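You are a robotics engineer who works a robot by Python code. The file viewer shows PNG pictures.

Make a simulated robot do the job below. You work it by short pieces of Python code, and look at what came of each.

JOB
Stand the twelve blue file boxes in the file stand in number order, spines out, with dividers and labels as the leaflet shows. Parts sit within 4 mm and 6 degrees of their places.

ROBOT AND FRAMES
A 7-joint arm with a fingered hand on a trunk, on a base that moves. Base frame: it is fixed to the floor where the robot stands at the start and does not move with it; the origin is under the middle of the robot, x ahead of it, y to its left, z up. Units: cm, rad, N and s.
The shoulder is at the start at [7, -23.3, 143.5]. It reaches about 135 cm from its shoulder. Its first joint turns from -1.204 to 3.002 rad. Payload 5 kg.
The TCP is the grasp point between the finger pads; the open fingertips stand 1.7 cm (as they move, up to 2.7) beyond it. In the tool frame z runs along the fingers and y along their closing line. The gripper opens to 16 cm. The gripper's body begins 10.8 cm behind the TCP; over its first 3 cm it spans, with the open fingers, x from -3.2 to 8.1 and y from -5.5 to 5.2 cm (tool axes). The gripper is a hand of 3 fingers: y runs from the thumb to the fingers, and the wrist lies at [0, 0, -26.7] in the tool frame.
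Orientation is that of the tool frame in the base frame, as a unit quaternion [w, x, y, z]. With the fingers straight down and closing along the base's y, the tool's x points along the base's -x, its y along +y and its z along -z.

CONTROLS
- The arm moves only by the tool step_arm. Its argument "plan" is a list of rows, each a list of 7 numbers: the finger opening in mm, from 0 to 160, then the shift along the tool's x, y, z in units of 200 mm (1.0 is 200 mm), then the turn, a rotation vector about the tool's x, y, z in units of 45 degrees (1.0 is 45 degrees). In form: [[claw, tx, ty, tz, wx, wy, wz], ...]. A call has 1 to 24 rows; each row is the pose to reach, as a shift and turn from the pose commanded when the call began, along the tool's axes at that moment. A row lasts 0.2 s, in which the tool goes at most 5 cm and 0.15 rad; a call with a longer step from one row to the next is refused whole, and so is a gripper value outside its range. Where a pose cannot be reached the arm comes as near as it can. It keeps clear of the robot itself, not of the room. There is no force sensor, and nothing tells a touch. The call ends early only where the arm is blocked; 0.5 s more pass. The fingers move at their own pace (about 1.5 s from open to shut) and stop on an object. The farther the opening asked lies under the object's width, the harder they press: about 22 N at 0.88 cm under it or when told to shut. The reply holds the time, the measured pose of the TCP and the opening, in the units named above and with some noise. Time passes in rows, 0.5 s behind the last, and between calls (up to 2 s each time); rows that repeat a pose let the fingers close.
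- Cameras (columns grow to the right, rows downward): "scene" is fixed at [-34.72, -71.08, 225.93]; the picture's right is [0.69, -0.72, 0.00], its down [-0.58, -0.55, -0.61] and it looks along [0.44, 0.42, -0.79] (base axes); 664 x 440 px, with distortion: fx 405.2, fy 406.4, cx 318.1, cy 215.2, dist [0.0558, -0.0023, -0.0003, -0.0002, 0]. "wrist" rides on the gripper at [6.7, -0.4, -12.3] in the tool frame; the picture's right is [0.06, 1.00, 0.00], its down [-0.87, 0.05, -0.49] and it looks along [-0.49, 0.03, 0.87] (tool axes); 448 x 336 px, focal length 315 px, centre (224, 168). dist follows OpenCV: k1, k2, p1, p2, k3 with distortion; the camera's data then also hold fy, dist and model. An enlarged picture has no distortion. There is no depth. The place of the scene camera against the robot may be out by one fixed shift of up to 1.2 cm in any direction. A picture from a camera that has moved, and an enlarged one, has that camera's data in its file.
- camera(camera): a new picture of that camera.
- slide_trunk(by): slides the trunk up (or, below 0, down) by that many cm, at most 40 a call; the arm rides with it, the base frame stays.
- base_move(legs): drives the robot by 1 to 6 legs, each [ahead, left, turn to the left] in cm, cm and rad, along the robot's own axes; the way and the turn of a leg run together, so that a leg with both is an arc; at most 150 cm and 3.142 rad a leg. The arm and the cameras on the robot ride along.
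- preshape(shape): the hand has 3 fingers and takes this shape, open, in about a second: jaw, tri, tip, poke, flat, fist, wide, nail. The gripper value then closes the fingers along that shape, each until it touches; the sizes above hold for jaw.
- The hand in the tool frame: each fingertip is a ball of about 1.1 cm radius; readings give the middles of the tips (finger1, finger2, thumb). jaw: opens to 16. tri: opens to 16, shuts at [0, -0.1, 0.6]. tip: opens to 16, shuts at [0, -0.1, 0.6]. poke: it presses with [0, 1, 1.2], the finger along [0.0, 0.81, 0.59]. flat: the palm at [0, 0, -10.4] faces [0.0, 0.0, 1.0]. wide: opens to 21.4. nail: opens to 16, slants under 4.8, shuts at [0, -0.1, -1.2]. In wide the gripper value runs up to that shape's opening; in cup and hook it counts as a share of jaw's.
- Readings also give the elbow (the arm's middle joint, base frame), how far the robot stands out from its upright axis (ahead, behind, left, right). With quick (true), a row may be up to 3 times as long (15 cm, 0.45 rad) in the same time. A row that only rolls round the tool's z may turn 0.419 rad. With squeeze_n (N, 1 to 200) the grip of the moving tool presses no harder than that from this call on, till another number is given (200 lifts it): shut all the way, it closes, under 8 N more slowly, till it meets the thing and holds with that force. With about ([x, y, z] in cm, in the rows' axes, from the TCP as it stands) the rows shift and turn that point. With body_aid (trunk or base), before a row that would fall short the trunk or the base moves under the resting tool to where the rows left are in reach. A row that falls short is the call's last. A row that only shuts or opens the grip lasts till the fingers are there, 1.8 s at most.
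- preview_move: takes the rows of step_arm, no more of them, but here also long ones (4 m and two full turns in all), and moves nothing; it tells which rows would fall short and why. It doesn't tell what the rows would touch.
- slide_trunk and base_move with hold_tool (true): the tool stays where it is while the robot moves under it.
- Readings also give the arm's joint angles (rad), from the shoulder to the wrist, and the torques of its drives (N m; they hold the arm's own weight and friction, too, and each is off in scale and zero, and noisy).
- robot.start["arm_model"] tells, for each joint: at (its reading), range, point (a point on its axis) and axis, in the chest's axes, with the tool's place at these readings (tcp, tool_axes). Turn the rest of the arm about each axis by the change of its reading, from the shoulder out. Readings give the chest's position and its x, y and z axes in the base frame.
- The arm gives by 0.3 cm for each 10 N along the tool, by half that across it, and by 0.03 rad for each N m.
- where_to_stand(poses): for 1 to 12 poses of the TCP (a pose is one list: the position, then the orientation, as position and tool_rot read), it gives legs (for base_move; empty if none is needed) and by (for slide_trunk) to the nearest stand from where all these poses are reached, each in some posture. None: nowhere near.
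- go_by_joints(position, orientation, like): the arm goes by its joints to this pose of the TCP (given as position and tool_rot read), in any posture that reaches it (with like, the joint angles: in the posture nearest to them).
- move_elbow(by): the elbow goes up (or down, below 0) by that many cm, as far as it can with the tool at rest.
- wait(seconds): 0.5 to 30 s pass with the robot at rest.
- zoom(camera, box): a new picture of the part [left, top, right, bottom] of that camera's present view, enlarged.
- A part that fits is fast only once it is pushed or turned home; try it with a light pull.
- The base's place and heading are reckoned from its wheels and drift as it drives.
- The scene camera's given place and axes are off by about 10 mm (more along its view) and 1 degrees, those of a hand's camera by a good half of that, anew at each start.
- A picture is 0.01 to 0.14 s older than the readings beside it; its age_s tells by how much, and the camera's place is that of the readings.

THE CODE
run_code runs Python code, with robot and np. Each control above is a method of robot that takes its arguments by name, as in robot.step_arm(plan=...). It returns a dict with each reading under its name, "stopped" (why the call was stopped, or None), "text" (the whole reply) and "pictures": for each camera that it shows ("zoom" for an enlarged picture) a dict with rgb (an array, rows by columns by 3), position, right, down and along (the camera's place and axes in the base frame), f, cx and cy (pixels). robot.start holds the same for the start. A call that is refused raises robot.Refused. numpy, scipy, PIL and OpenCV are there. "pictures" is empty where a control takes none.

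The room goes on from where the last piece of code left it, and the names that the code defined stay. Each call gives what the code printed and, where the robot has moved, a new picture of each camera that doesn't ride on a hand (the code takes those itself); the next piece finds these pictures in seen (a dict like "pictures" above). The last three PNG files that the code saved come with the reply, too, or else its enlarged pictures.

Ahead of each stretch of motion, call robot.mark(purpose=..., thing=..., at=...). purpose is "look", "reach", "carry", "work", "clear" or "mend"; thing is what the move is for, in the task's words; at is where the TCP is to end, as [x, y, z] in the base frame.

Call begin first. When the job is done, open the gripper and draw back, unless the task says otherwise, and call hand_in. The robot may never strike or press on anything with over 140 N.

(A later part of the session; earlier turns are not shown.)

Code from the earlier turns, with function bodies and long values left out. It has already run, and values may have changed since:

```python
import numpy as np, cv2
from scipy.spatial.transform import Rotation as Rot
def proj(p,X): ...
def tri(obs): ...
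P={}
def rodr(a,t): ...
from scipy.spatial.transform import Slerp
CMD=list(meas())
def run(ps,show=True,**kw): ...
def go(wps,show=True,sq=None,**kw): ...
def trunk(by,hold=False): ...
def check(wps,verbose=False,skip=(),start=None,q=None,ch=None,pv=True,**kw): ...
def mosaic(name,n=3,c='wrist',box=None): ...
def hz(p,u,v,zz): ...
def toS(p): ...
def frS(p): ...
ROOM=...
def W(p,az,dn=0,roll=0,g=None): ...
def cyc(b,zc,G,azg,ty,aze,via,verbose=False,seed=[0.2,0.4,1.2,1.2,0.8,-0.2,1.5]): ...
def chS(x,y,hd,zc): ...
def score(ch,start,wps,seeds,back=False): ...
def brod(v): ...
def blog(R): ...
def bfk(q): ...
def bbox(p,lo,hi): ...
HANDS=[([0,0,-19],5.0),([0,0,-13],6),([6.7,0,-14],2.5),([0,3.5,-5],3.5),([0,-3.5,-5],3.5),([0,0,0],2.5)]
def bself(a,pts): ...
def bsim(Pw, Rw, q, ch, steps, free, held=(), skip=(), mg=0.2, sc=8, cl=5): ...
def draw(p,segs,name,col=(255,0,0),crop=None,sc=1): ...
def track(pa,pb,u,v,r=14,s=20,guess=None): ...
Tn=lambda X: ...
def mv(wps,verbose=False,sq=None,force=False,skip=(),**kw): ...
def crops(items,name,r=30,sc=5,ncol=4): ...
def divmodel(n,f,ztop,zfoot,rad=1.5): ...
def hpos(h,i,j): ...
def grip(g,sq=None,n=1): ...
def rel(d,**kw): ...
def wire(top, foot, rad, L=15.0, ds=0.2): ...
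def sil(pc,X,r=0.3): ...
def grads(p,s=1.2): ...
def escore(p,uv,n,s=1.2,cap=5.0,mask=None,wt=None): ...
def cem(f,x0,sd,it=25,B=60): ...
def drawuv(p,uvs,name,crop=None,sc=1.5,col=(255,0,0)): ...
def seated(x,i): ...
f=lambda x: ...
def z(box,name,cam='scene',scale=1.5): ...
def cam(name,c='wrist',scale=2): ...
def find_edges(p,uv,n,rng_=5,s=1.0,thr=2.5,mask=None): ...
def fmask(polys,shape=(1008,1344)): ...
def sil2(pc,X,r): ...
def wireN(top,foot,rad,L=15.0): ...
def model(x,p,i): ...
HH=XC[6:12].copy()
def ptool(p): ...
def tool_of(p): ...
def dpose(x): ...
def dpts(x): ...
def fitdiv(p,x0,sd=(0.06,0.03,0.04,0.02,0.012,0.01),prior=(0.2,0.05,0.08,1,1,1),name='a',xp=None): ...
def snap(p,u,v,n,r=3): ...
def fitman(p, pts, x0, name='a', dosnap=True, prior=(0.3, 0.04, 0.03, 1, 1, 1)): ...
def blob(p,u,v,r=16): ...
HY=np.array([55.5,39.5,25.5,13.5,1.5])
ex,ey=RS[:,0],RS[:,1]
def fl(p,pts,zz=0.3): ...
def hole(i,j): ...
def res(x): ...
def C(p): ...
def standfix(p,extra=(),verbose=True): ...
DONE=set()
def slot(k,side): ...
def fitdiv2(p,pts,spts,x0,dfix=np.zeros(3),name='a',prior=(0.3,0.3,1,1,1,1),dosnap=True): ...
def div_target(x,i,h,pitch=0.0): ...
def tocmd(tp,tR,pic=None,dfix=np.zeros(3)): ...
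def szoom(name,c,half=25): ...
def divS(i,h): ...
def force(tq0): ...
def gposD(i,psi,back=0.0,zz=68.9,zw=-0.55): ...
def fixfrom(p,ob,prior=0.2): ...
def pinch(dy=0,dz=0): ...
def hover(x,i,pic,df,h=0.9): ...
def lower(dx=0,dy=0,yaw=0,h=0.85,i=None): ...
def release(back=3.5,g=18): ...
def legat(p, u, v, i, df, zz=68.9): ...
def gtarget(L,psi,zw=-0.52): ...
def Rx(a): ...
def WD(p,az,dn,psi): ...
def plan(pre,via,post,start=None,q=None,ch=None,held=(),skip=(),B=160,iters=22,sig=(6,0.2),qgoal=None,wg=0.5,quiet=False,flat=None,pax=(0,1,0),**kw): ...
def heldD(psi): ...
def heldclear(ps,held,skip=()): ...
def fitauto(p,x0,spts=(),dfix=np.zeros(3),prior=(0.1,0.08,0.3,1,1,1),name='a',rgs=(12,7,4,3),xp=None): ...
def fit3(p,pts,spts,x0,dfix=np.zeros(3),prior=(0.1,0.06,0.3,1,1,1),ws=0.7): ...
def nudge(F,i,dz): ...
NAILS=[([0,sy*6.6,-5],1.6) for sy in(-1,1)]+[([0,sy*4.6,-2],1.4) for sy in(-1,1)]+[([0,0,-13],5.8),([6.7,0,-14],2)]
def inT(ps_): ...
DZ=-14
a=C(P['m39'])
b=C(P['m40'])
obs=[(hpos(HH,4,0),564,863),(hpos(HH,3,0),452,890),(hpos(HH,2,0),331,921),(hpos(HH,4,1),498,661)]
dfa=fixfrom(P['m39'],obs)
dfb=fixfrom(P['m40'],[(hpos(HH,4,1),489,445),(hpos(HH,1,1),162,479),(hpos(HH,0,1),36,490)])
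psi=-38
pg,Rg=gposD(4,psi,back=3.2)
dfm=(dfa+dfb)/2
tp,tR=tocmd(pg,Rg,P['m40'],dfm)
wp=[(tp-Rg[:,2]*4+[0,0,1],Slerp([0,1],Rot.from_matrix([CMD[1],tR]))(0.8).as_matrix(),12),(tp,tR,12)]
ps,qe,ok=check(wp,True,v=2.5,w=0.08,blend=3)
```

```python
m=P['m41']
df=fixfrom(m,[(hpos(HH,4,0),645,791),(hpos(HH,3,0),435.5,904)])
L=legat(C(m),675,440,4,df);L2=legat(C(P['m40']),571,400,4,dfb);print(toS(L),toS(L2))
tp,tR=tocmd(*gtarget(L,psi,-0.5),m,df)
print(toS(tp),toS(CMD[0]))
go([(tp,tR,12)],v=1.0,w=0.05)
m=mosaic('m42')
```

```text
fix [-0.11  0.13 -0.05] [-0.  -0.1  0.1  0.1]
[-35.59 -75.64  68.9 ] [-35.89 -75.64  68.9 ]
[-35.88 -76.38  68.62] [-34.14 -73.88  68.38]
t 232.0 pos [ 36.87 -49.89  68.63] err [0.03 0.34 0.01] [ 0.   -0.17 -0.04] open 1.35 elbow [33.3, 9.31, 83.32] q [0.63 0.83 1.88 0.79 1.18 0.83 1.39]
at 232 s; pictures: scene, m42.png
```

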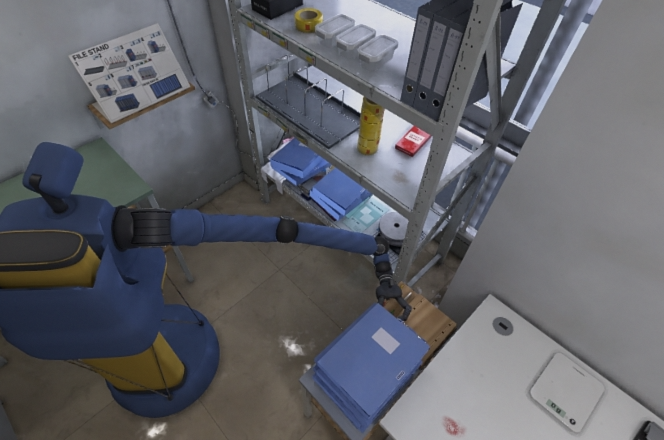

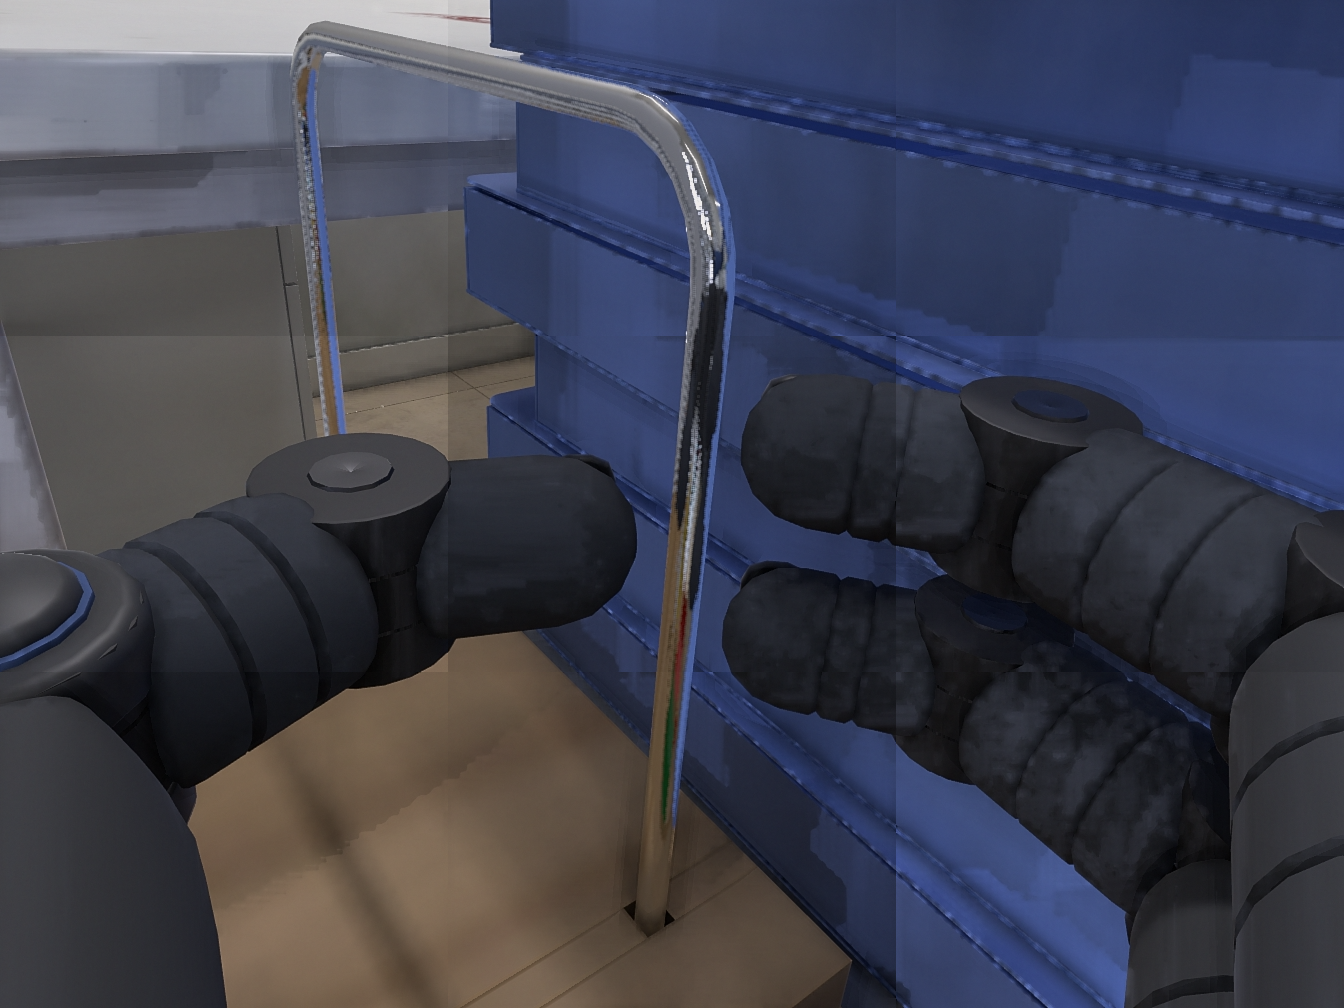

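```python
m=P['m42'];p,R=tool_of(m);h=R.T@(hz(C(m),651,917,HH[2]-df[2])-p);print('hole in tool',h)
pinch(0.2,float(np.clip(h[2]+0.5,-0.3,0.3)))
m=mosaic('m43')
ROOM.pop('divs')
pL=CMD[0]+[0,0,3.7];Rt=CMD[1]@Rx(psi).T@rodr(np.array([0,1.,0]),np.radians(-4))@Rx(psi)
pre=[(pL,CMD[1]),(pL+[0,0,5]+ey*1.5+ex*3.0,Rt)]
via=[WD([-28,-60,92],-72,4,psi),WD([-22,-38,106],-45,4,psi),WD([-16,-10,114],-10,5,psi)]
post=[WD([-5,1,111],0,12,psi)]
wp=pre+via+post
ps,qe,ok=check(wp,True,v=3.2,w=0.08)
print(heldclear(ps[3:],heldD(psi)),heldclear(ps[3:],NAILS+HANDS))
```

```text
hole in tool [-9.16 -0.11 -0.34]
[[1.57, 0.82, -1.19], [-1.51, 0.98, -1.25], [0.02, -1.18, -1.32]]
[[1.52, 0.82, -1.08], [-1.51, 0.98, -1.25], [0.02, -1.18, -1.32]]
0 [ 37. -50.  69.] [0.63 0.85 1.9  0.75 1.19 0.86 1.39] e 0.00 self 20.9 elb [33.  8. 84.] clr 5 stool 14
3 [ 39. -48.  77.] [0.69 0.8  1.69 0.93 1.23 0.7  1.24] e 0.00 self 20.3 elb [35. 12. 84.] clr 7 postR 12
6 [ 42. -43.  84.] [0.71 0.67 1.49 1.2  1.22 0.51 1.04] e 0.00 self 18.4 elb [35. 19. 81.] clr 7 mid 12
9 [ 45. -37.  90.] [0.71 0.55 1.33 1.44 1.19 0.37 0.86] e 0.00 self 16.6 elb [33. 25. 78.] clr 9 mid 12
12 [ 48. -29.  95.] [0.72 0.45 1.19 1.63 1.17 0.26 0.71] e 0.00 self 15.0 elb [32. 30. 76.] clr 13 mid 12
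15 [ 51. -22. 100.] [0.74 0.37 1.06 1.79 1.16 0.16 0.56] e 0.00 self 13.6 elb [31. 35. 76.] clr 17 mid 13
18 [ 54. -14. 105.] [0.77 0.29 0.94 1.91 1.15 0.07 0.44] e 0.00 self 12.5 elb [30. 40. 76.] clr 20 mid 14
21 [ 56.  -6. 108.] [ 0.8   0.21  0.82  2.01  1.15 -0.02  0.33] e 0.00 self 11.3 elb [29. 45. 76.] clr 24 mid 14
24 [ 59.   3. 111.] [ 0.83  0.13  0.72  2.07  1.14 -0.11  0.24] e 0.00 self 10.1 elb [27. 50. 77.] clr 22 green 5
27 [ 62.  11. 113.] [ 0.87  0.05  0.63  2.1   1.14 -0.2   0.17] e 0.00 self 9.2 elb [25. 55. 79.] clr 18 green 5
30 [ 67.  18. 113.] [ 0.91  0.01  0.6   2.02  1.14 -0.25  0.16] e 0.00 self 9.0 elb [25. 58. 81.] clr 16 green 5
33 [ 74.  24. 111.] [ 0.95  0.    0.59  1.88  1.14 -0.28  0.19] e 0.00 self 9.2 elb [25. 59. 82.] clr 15 green 5
34 [ 74.  24. 111.] [ 0.96  0.    0.59  1.87  1.13 -0.28  0.2 ] e 0.00 self 9.2 elb [25. 59. 83.] clr 15 green 5
rows 35 min self 9.0 margin 0.23 err 0.000 clr 5 stool 14 qend [ 0.96  0.    0.59  1.87  1.13 -0.28  0.2 ]
every row is in reach
[(2.9, 'mid', 31), (3.3, 'tape', 28), (4.4, 'stool', 0), (5.5, 'desk', 0)] [(2.8, 'stack', 0), (11.6, 'd4', 31), (12.2, 'stool', 0), (13.3, 'postR', 3)]
at 234 s; pictures: scene, m43.png
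```

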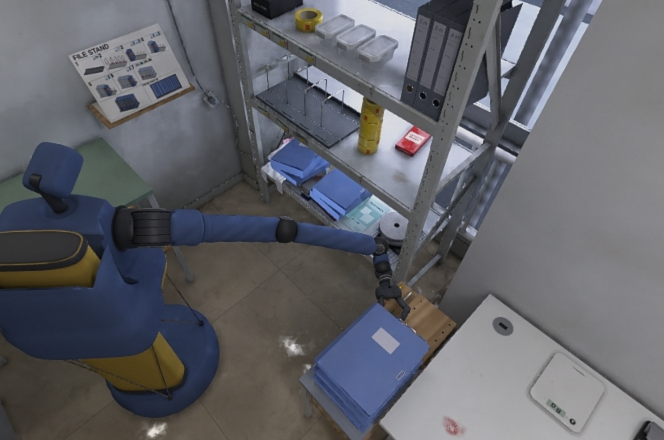

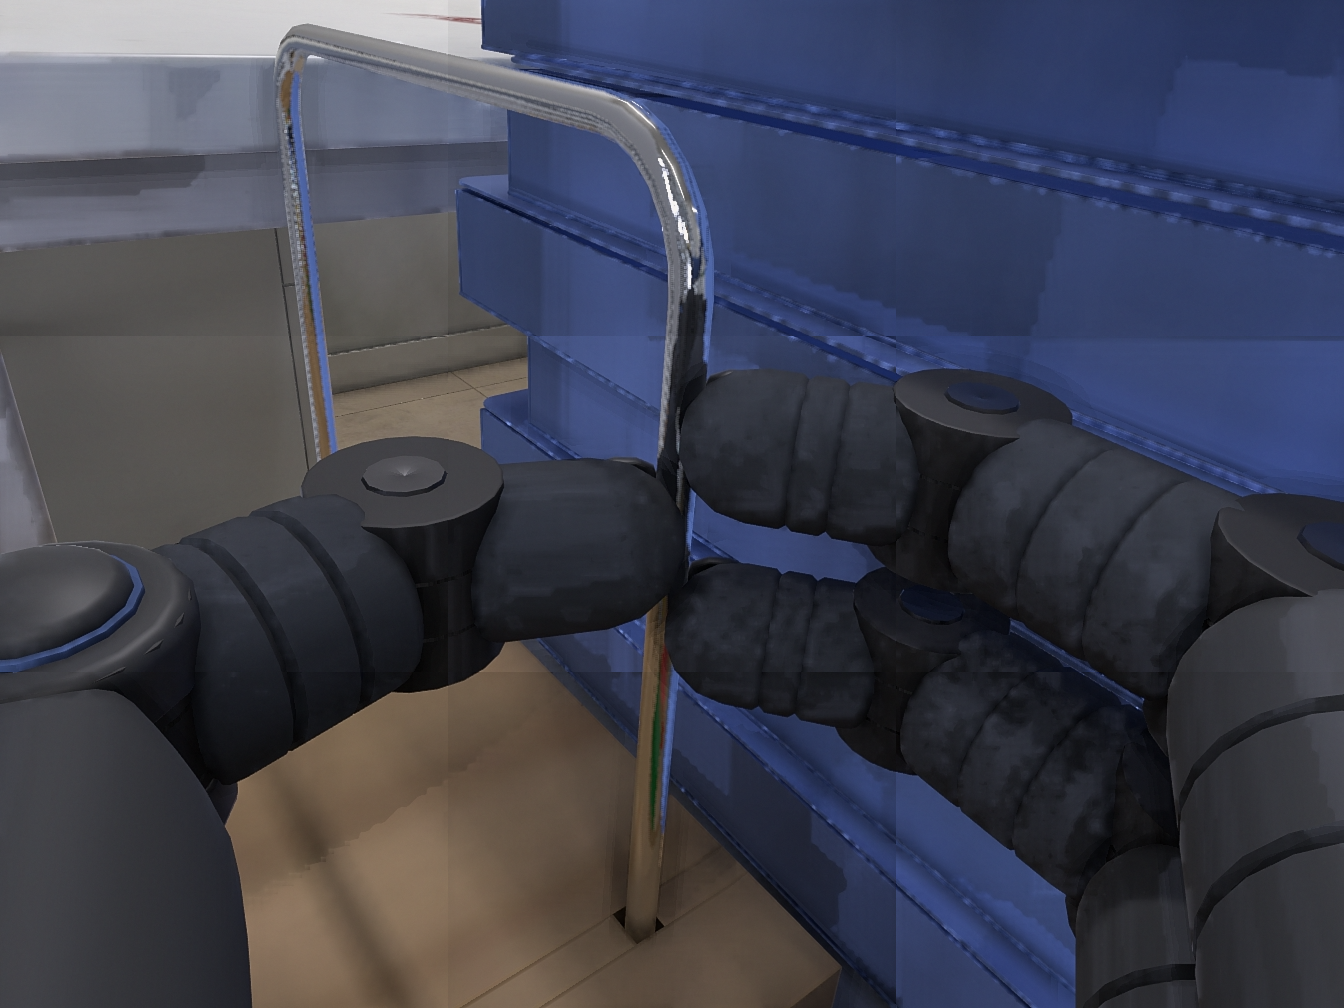

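```python
via=[WD([-28,-60,92],-72,4,psi),WD([-23,-38,106],-45,4,psi),WD([-18,-6,114],-8,5,psi)]
post=[WD([-5,2,111],0,12,psi)]
ps,qe,ok=check(pre+via+post,False,v=3.2,w=0.08);hc=heldclear(ps[3:],heldD(psi));print(hc)
if ok and hc[0][0]>2:
    robot.mark(purpose='carry',thing='divider',at=list(map(float,post[0][0])))
    run(ps)
    m=mosaic('m44');s=szoom('zA',frS([6,HY[4],103]),32)
```

```text
rows 36 min self 8.2 margin 0.23 err 0.000 clr 5 stool 14 qend [ 0.96 -0.01  0.59  1.86  1.14 -0.26  0.2 ]
every row is in reach
[(2.9, 'mid', 32), (4.4, 'stool', 0), (5.5, 'desk', 0), (5.6, 'tape', 29)]
t 242.5 pos [ 73.83  25.71 111.1 ] err [-0.52  0.51  0.1 ] [-0.45 -0.32  0.13] open 0.0 elbow [23.91, 61.02, 83.21] q [ 0.96 -0.04  0.6   1.9   1.11 -0.25  0.18]
at 243 s; pictures: scene, m44.png, zA.png
```

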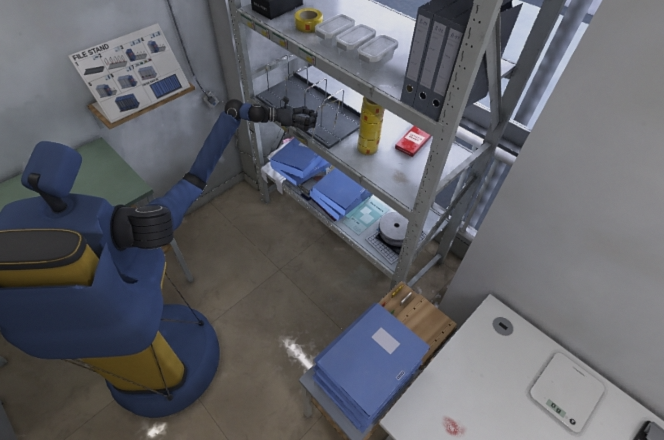

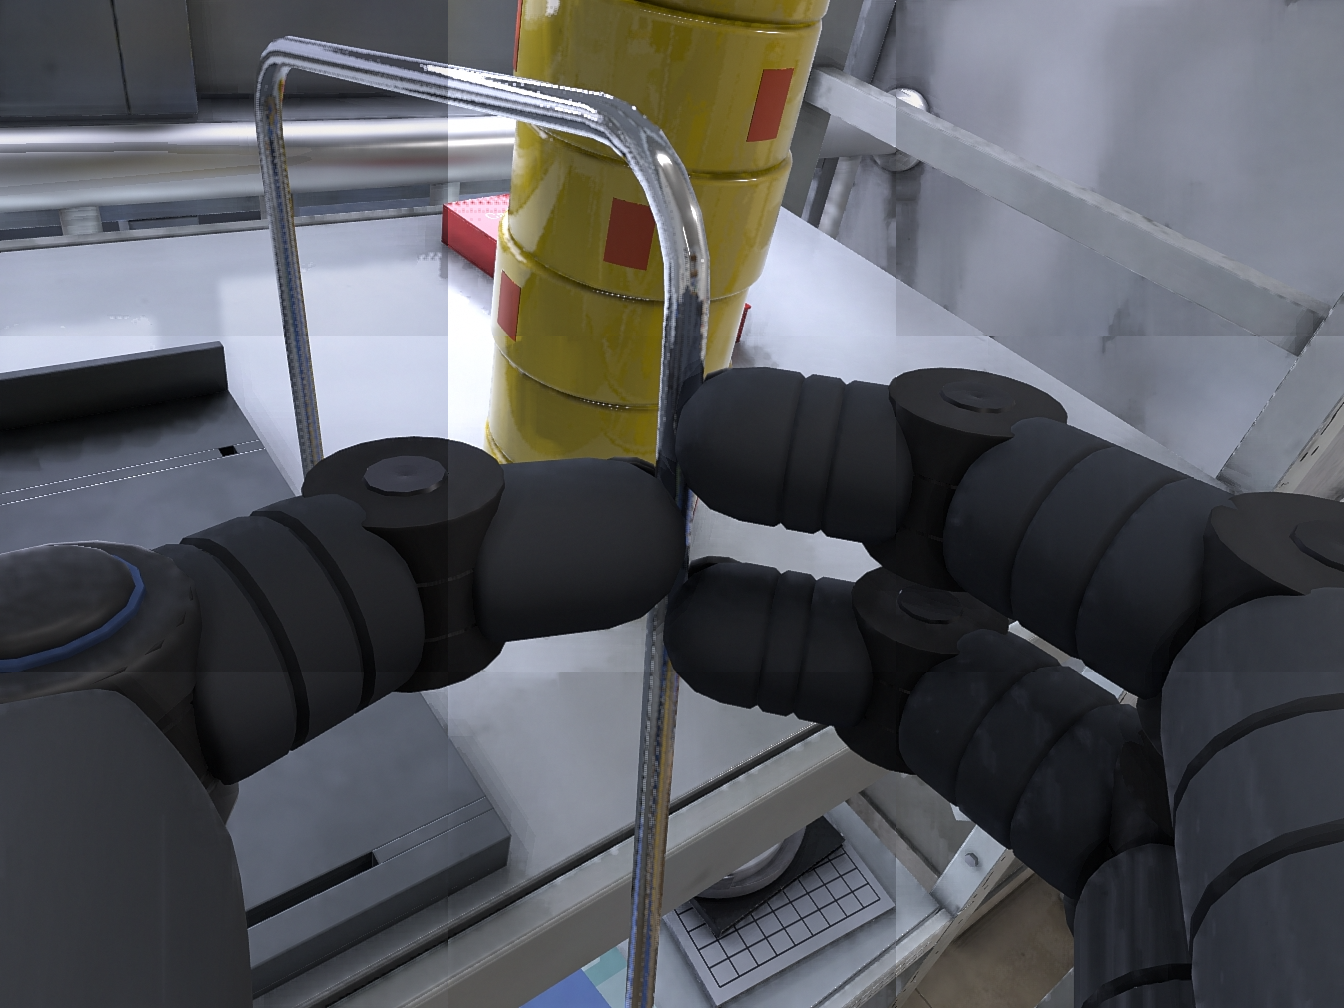

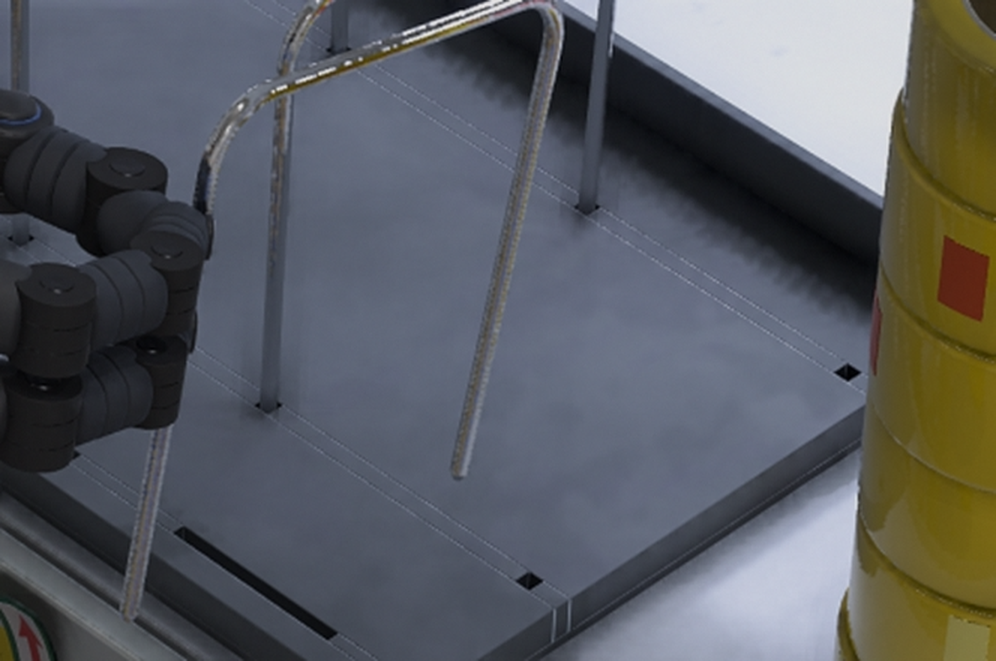

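```python
m=P['m44'];s=P['zA']
crops([(m,272,165),(m,306,410),(m,685,320),(m,643,930),(m,350,62),(m,560,106),(m,228,450),(m,373,858),(s,458,472),(s,543,80),(s,128,615),(s,160,445)],'a',r=30,sc=5)
print(proj(C(s),[hole(4,0),hole(4,1)]))
```

```text
[[528.84 580.6 ]
 [849.2  371.31]]
at 243 s; pictures: a.png
```

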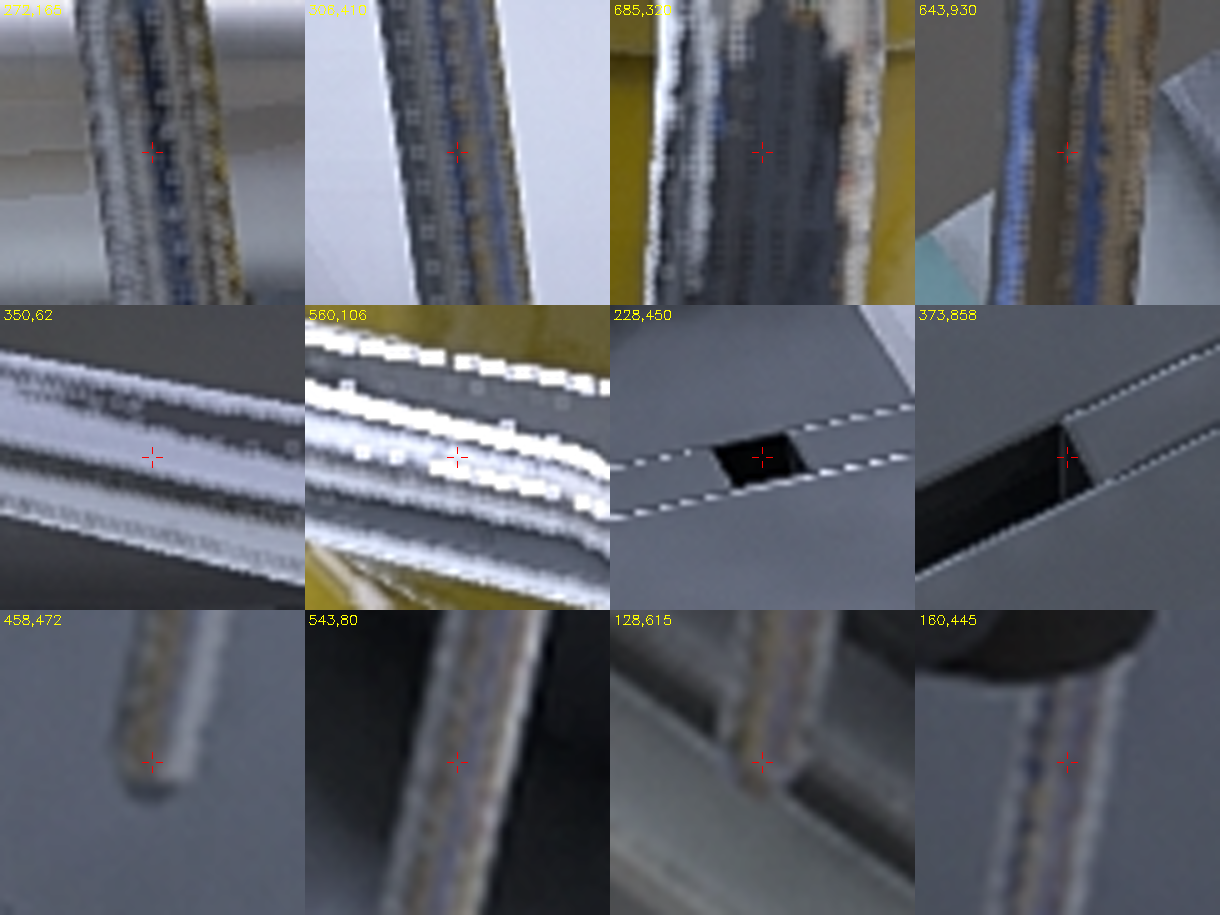

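```python
df=fixfrom(m,[(hole(4,1),227.8,450.2),(slot(3,-1),375.4,857.6)])
pts=[('fL',259.6,165),('fR',286.6,165),('fL',294.2,410),('fR',318.2,410),('nL',663,320),('nR',707.6,320),('nL',629,930),('nR',659.4,930),('tU',350,46.4),('tD',350,80.4),('tU',560,84.8),('tD',560,129)]
sp=[(s,'ft',457.5,477),(s,'fl',544.5,80),(s,'nt',127.8,621),(s,'nl',158.6,445)]
x0=[-0.17,-0.15,4.94,np.radians(38),0.015,0]
x1,F=fit3(m,pts,[],x0,df,prior=(0.15,0.1,0.3,1,1,1))
x,F=fit3(m,pts,sp,x0,df,prior=(0.15,0.1,0.3,1,1,1))
```

```text
fix [-0.09 -0.07  0.09] [-1.1  0.1  0.8 -0.1]
y -0.18 z -0.18 top 5.06 yaw/sag/lean [39.96  1.41 -0.58] res [-0.5  0.2 -0.3  0.6 -0.5  0.6 -0.4  0.3  0.3 -0.4 -0.   0.2]
  feet in S [-8.41  2.64 99.51] [ 6.2   3.12 96.14] leg dir [12.86  0.05 55.84]
y -0.17 z -0.19 top 5.06 yaw/sag/lean [39.97  1.43 -0.57] res [-0.5  0.2 -0.2  0.7 -0.6  0.5 -0.4  0.3  0.4 -0.4 -0.   0.2 -0.7  0.2  0.1  0.3 -0.9  0. ]
  feet in S [-8.42  2.64 99.51] [ 6.19  3.13 96.14] leg dir [12.87  0.03 55.84]
at 243 s; pictures: none, as the robot has not moved
```

```python
xD5=x
tp,tR=tocmd(*div_target(x,4,0.9),m,df);print(toS(tp))
print(heldclear([(tp,tR)],[([0,-5.9,-5.6],1.5),([0,-3.6,-2.1],1.3),([0,-5,-8.5],1.7),([0,-4,-11],2)]))
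robot.mark(purpose='carry',thing='divider',at=list(map(float,div_target(x,4,-1.5)[0])))
hover(x,4,m,df)
m=mosaic('m45');s=szoom('zA',frS([15.4,HY[4],95]),26)
draw(s,[divS(4,17.1+0.9)],'zB')
```

```text
[  8.6    0.85 104.68]
[(1.9, 'd4', 0), (10.1, 'mid', 0), (10.7, 'tape', 0), (12.8, 'd3', 0)]
rows 13 min self 9.0 margin 0.36 err 0.000 clr 7 mid 14 qend [ 0.9   0.1   0.69  1.52  0.85 -0.1   0.73]
every row is in reach
t 246.2 pos [ 87.53  23.49 104.83] err [-0.28  0.61  0.15] [ 0.04 -0.4   0.07] open 0.0 elbow [27.14, 53.55, 80.02] q [ 0.89  0.09  0.68  1.55  0.85 -0.09  0.72]
at 246 s; pictures: scene, m45.png, zA.png, zB.png
```

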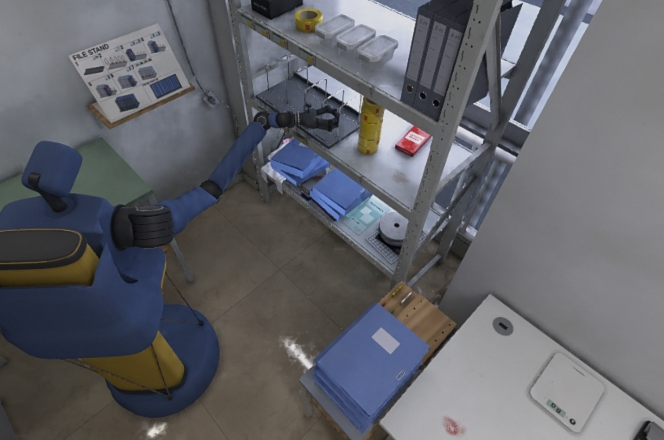

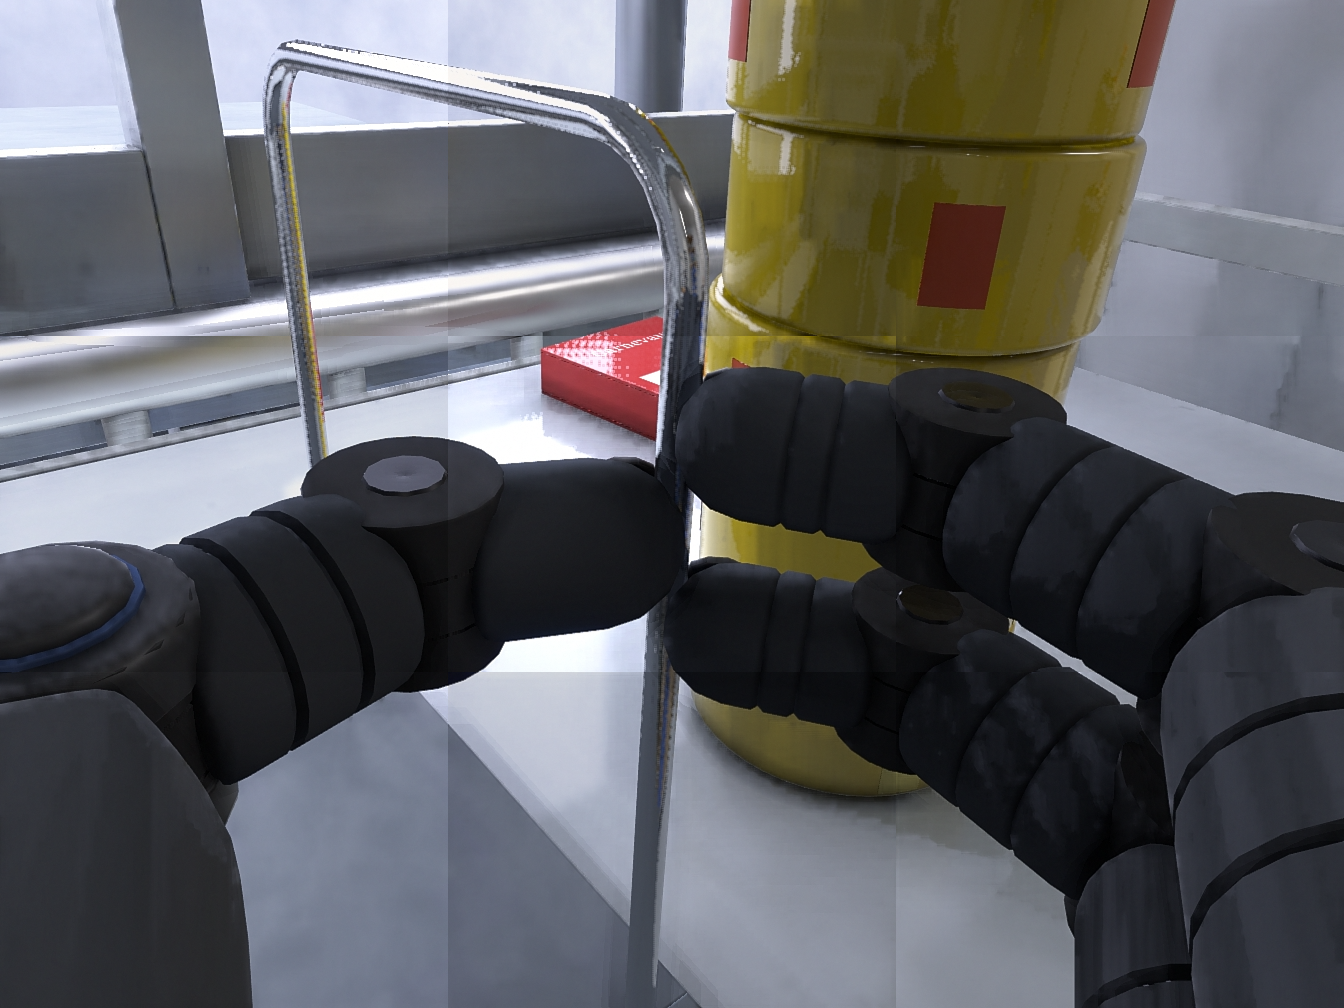

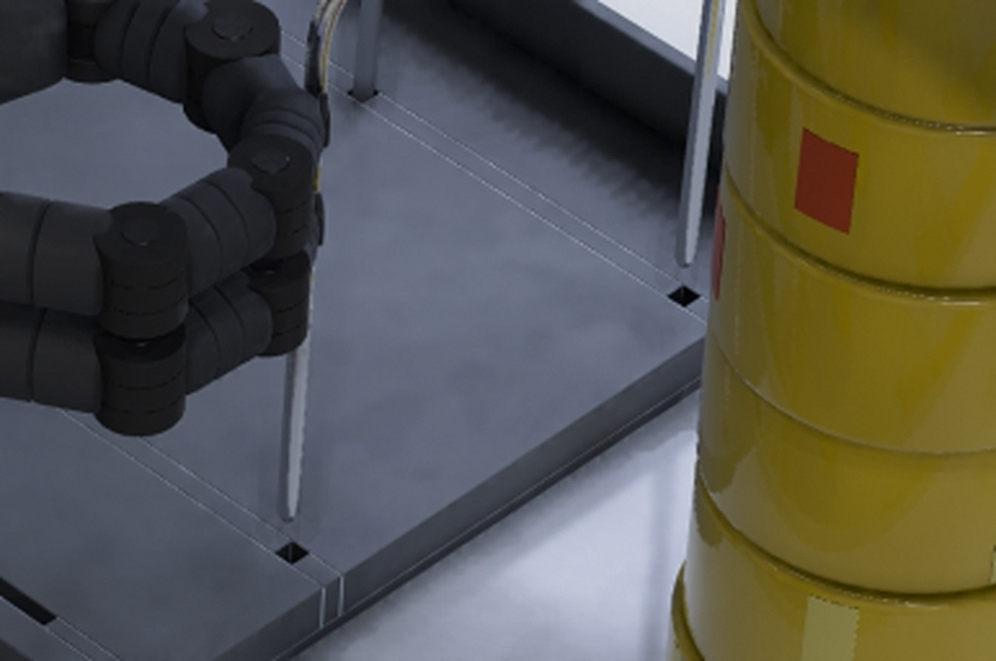

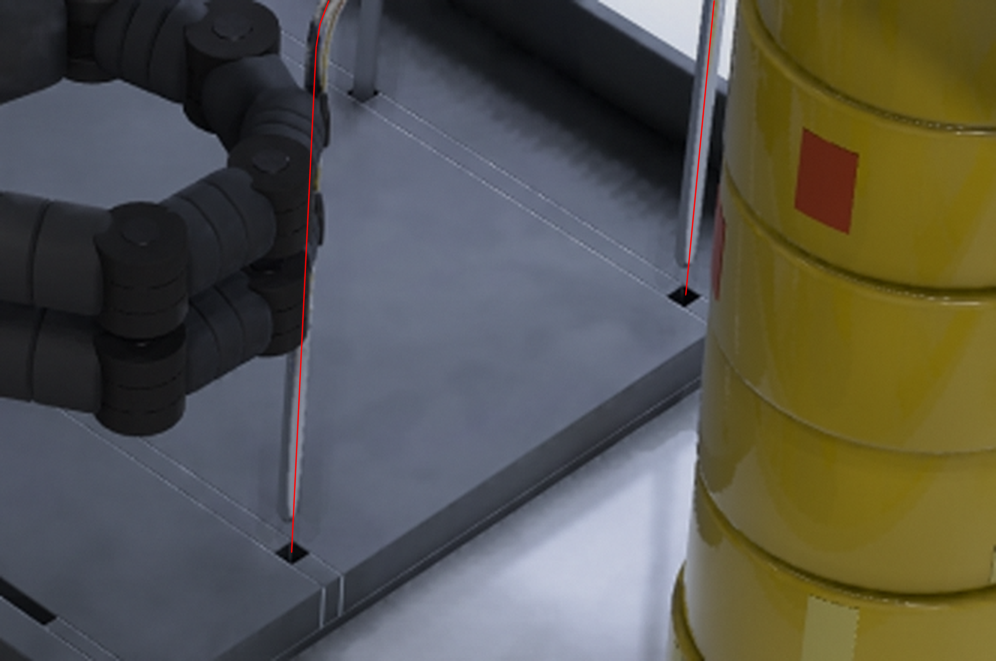

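```python
m=P['m45'];s=P['zA']
crops([(m,279,165),(m,312,410),(m,685,320),(m,643,930),(m,350,64),(m,560,107),(s,289,515),(s,685,262),(s,711,30),(s,296,380),(s,320,60),(s,291,551)],'a',r=30,sc=5)
```

```text
at 246 s; pictures: a.png
```

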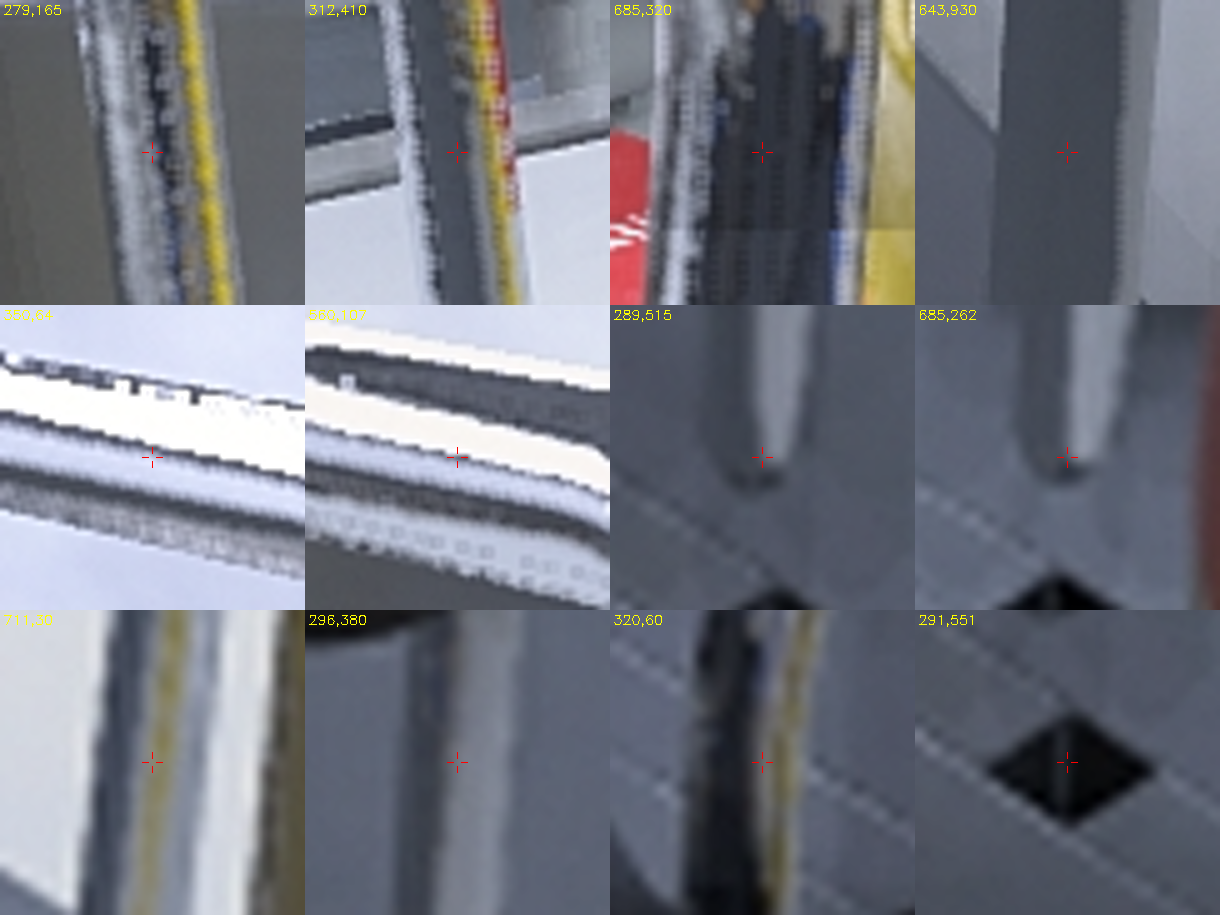

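```python
pts=[('fL',267.6,165),('fR',294,165),('fL',300.2,410),('fR',323.6,410),('nL',662.6,320),('nR',706.6,320),('nL',629,930),('nR',659.6,930),('tU',350,48.2),('tD',350,82),('tU',560,85.6),('tD',560,130)]
sp=[(s,'ft',684.5,267),(s,'fl',710.6,30),(s,'nt',287.2,521),(s,'nl',295.6,380),(s,'nl',317,60)]
x1,F1=fit3(m,pts,[],xD5,df,prior=(0.15,0.1,0.3,1,1,1))
x,F=fit3(m,pts,sp,xD5,df,prior=(0.15,0.1,0.3,1,1,1))
```

```text
y -0.18 z -0.22 top 5.06 yaw/sag/lean [39.25  1.78 -0.6 ] res [-0.1  0.3 -0.3  0.1 -0.3  0.2 -0.3  0.4  0.6 -0.5 -0.  -0.1]
  feet in S [ 7.85  1.73 93.01] [22.85  1.61 92.93] leg dir [ 0.32 -0.76 57.29]
y -0.18 z -0.17 top 5.06 yaw/sag/lean [39.32  1.77 -0.61] res [-0.   0.4 -0.3  0.1 -0.4  0.2 -0.5  0.4  0.7 -0.5  0.1 -0.1 -0.  -0.6 -0.4  0.3 -0.9  0.   0.3]
  feet in S [ 7.88  1.7  93.01] [22.88  1.6  92.93] leg dir [ 0.31 -0.74 57.29]
at 246 s; pictures: none, as the robot has not moved
```

```python
lower(0.02,-0.18,0.35,0.95,4)
```

```text
t 248.1 pos [ 87.35  23.35 102.35] err [-0.46  0.65  0.32] [ 0.04 -0.4   0.23] open 0.0 elbow [25.94, 53.14, 78.33] q [ 0.86  0.08  0.69  1.56  0.83 -0.09  0.74]
F [ 1.63 -2.35 -3.85]
at 248 s; pictures: scene, zC.png
```

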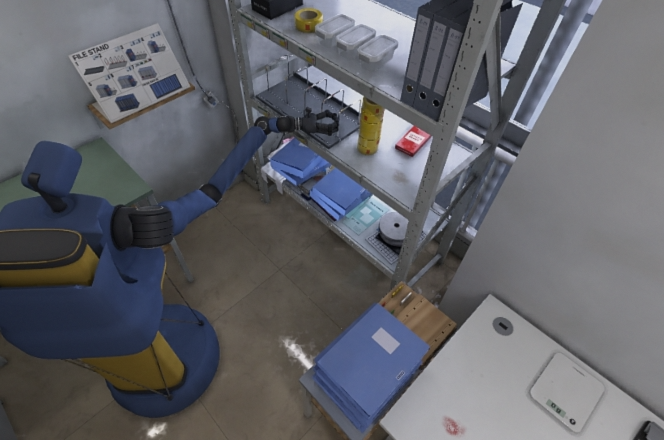

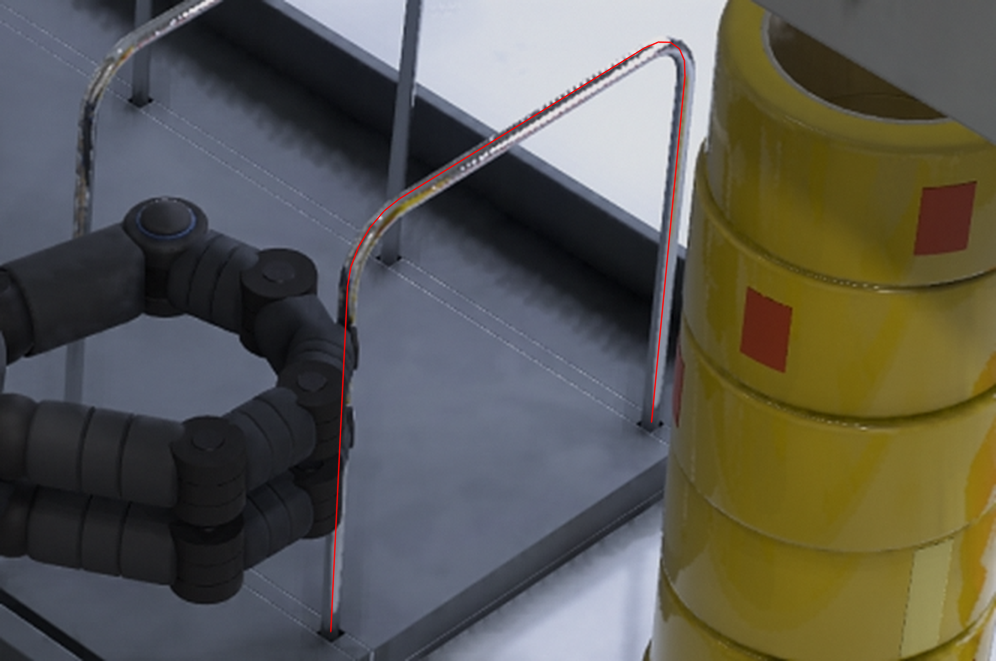

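```python
DONE.add(4);ROOM['d5']=([7.4,1,92],[23.4,2,108])
a=z([255,125,355,191],'lowA');b=z([295,160,405,233],'lowB');c=z([65,18,200,128],'leaf',scale=2)
```

```text
at 248 s; pictures: lowA.png, lowB.png, leaf.png
```

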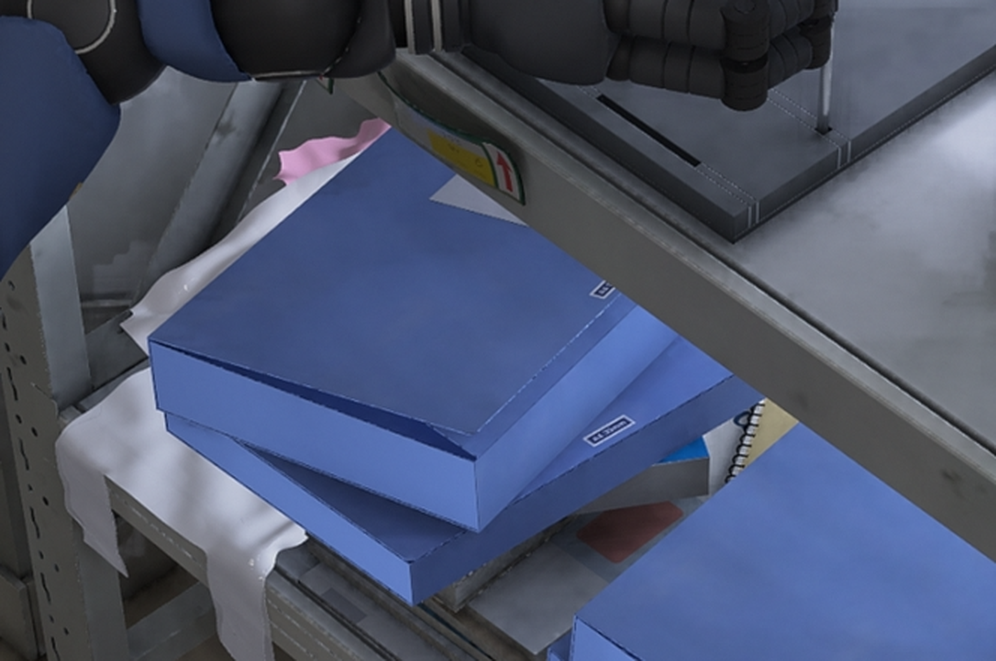

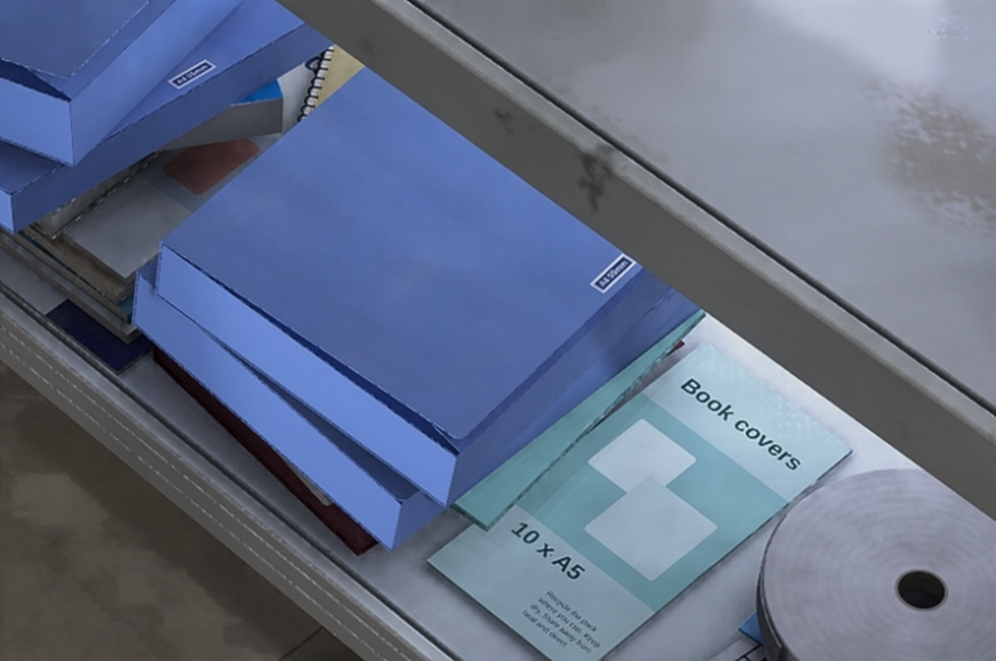

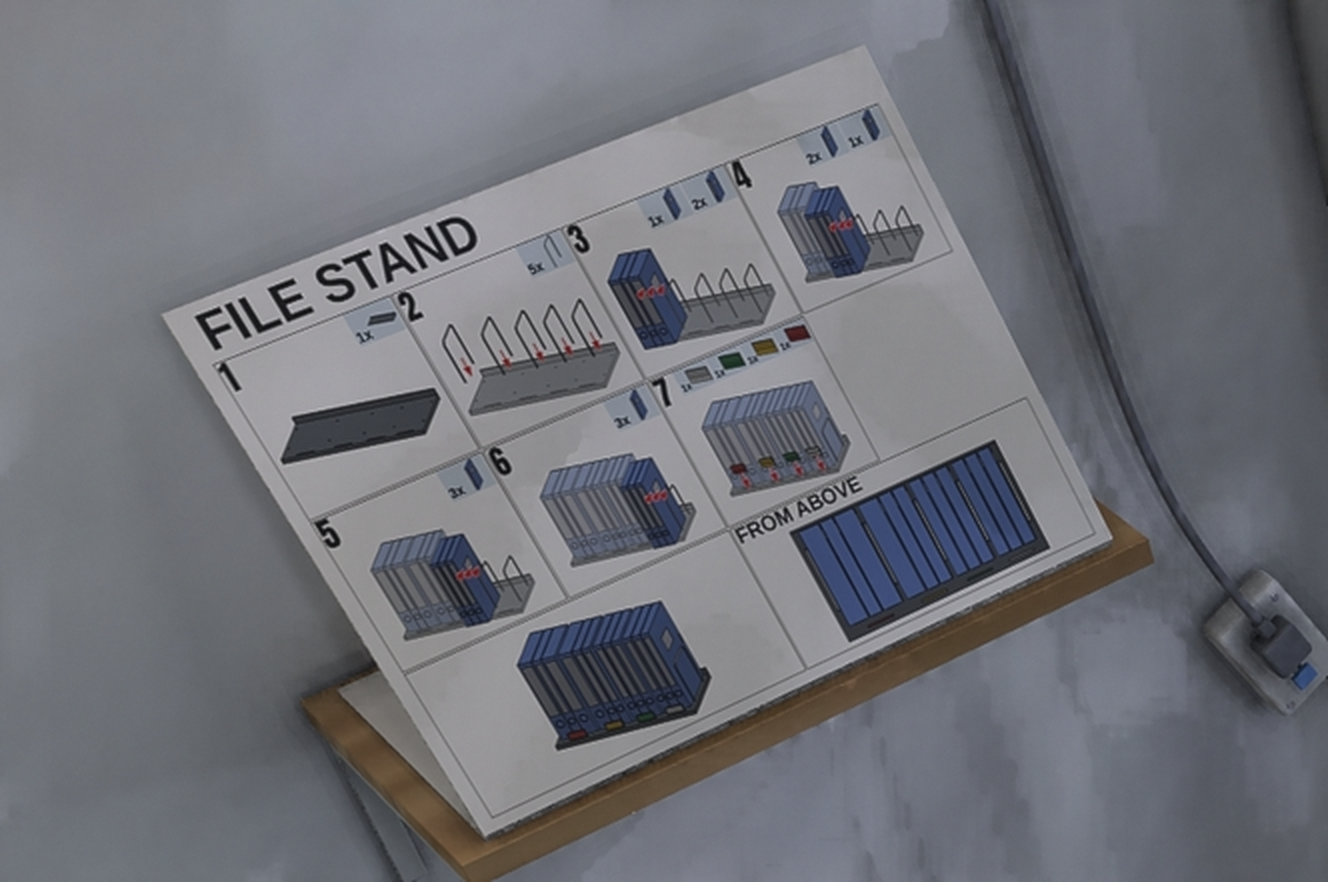

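```python
a=z([280,270,480,440],'stoolA',scale=1.6);b=z([220,0,520,200],'shelfA',scale=2);c=z([0,110,240,440],'leftA',scale=1.6)
```

```text
at 248 s; pictures: stoolA.png, shelfA.png, leftA.png
```

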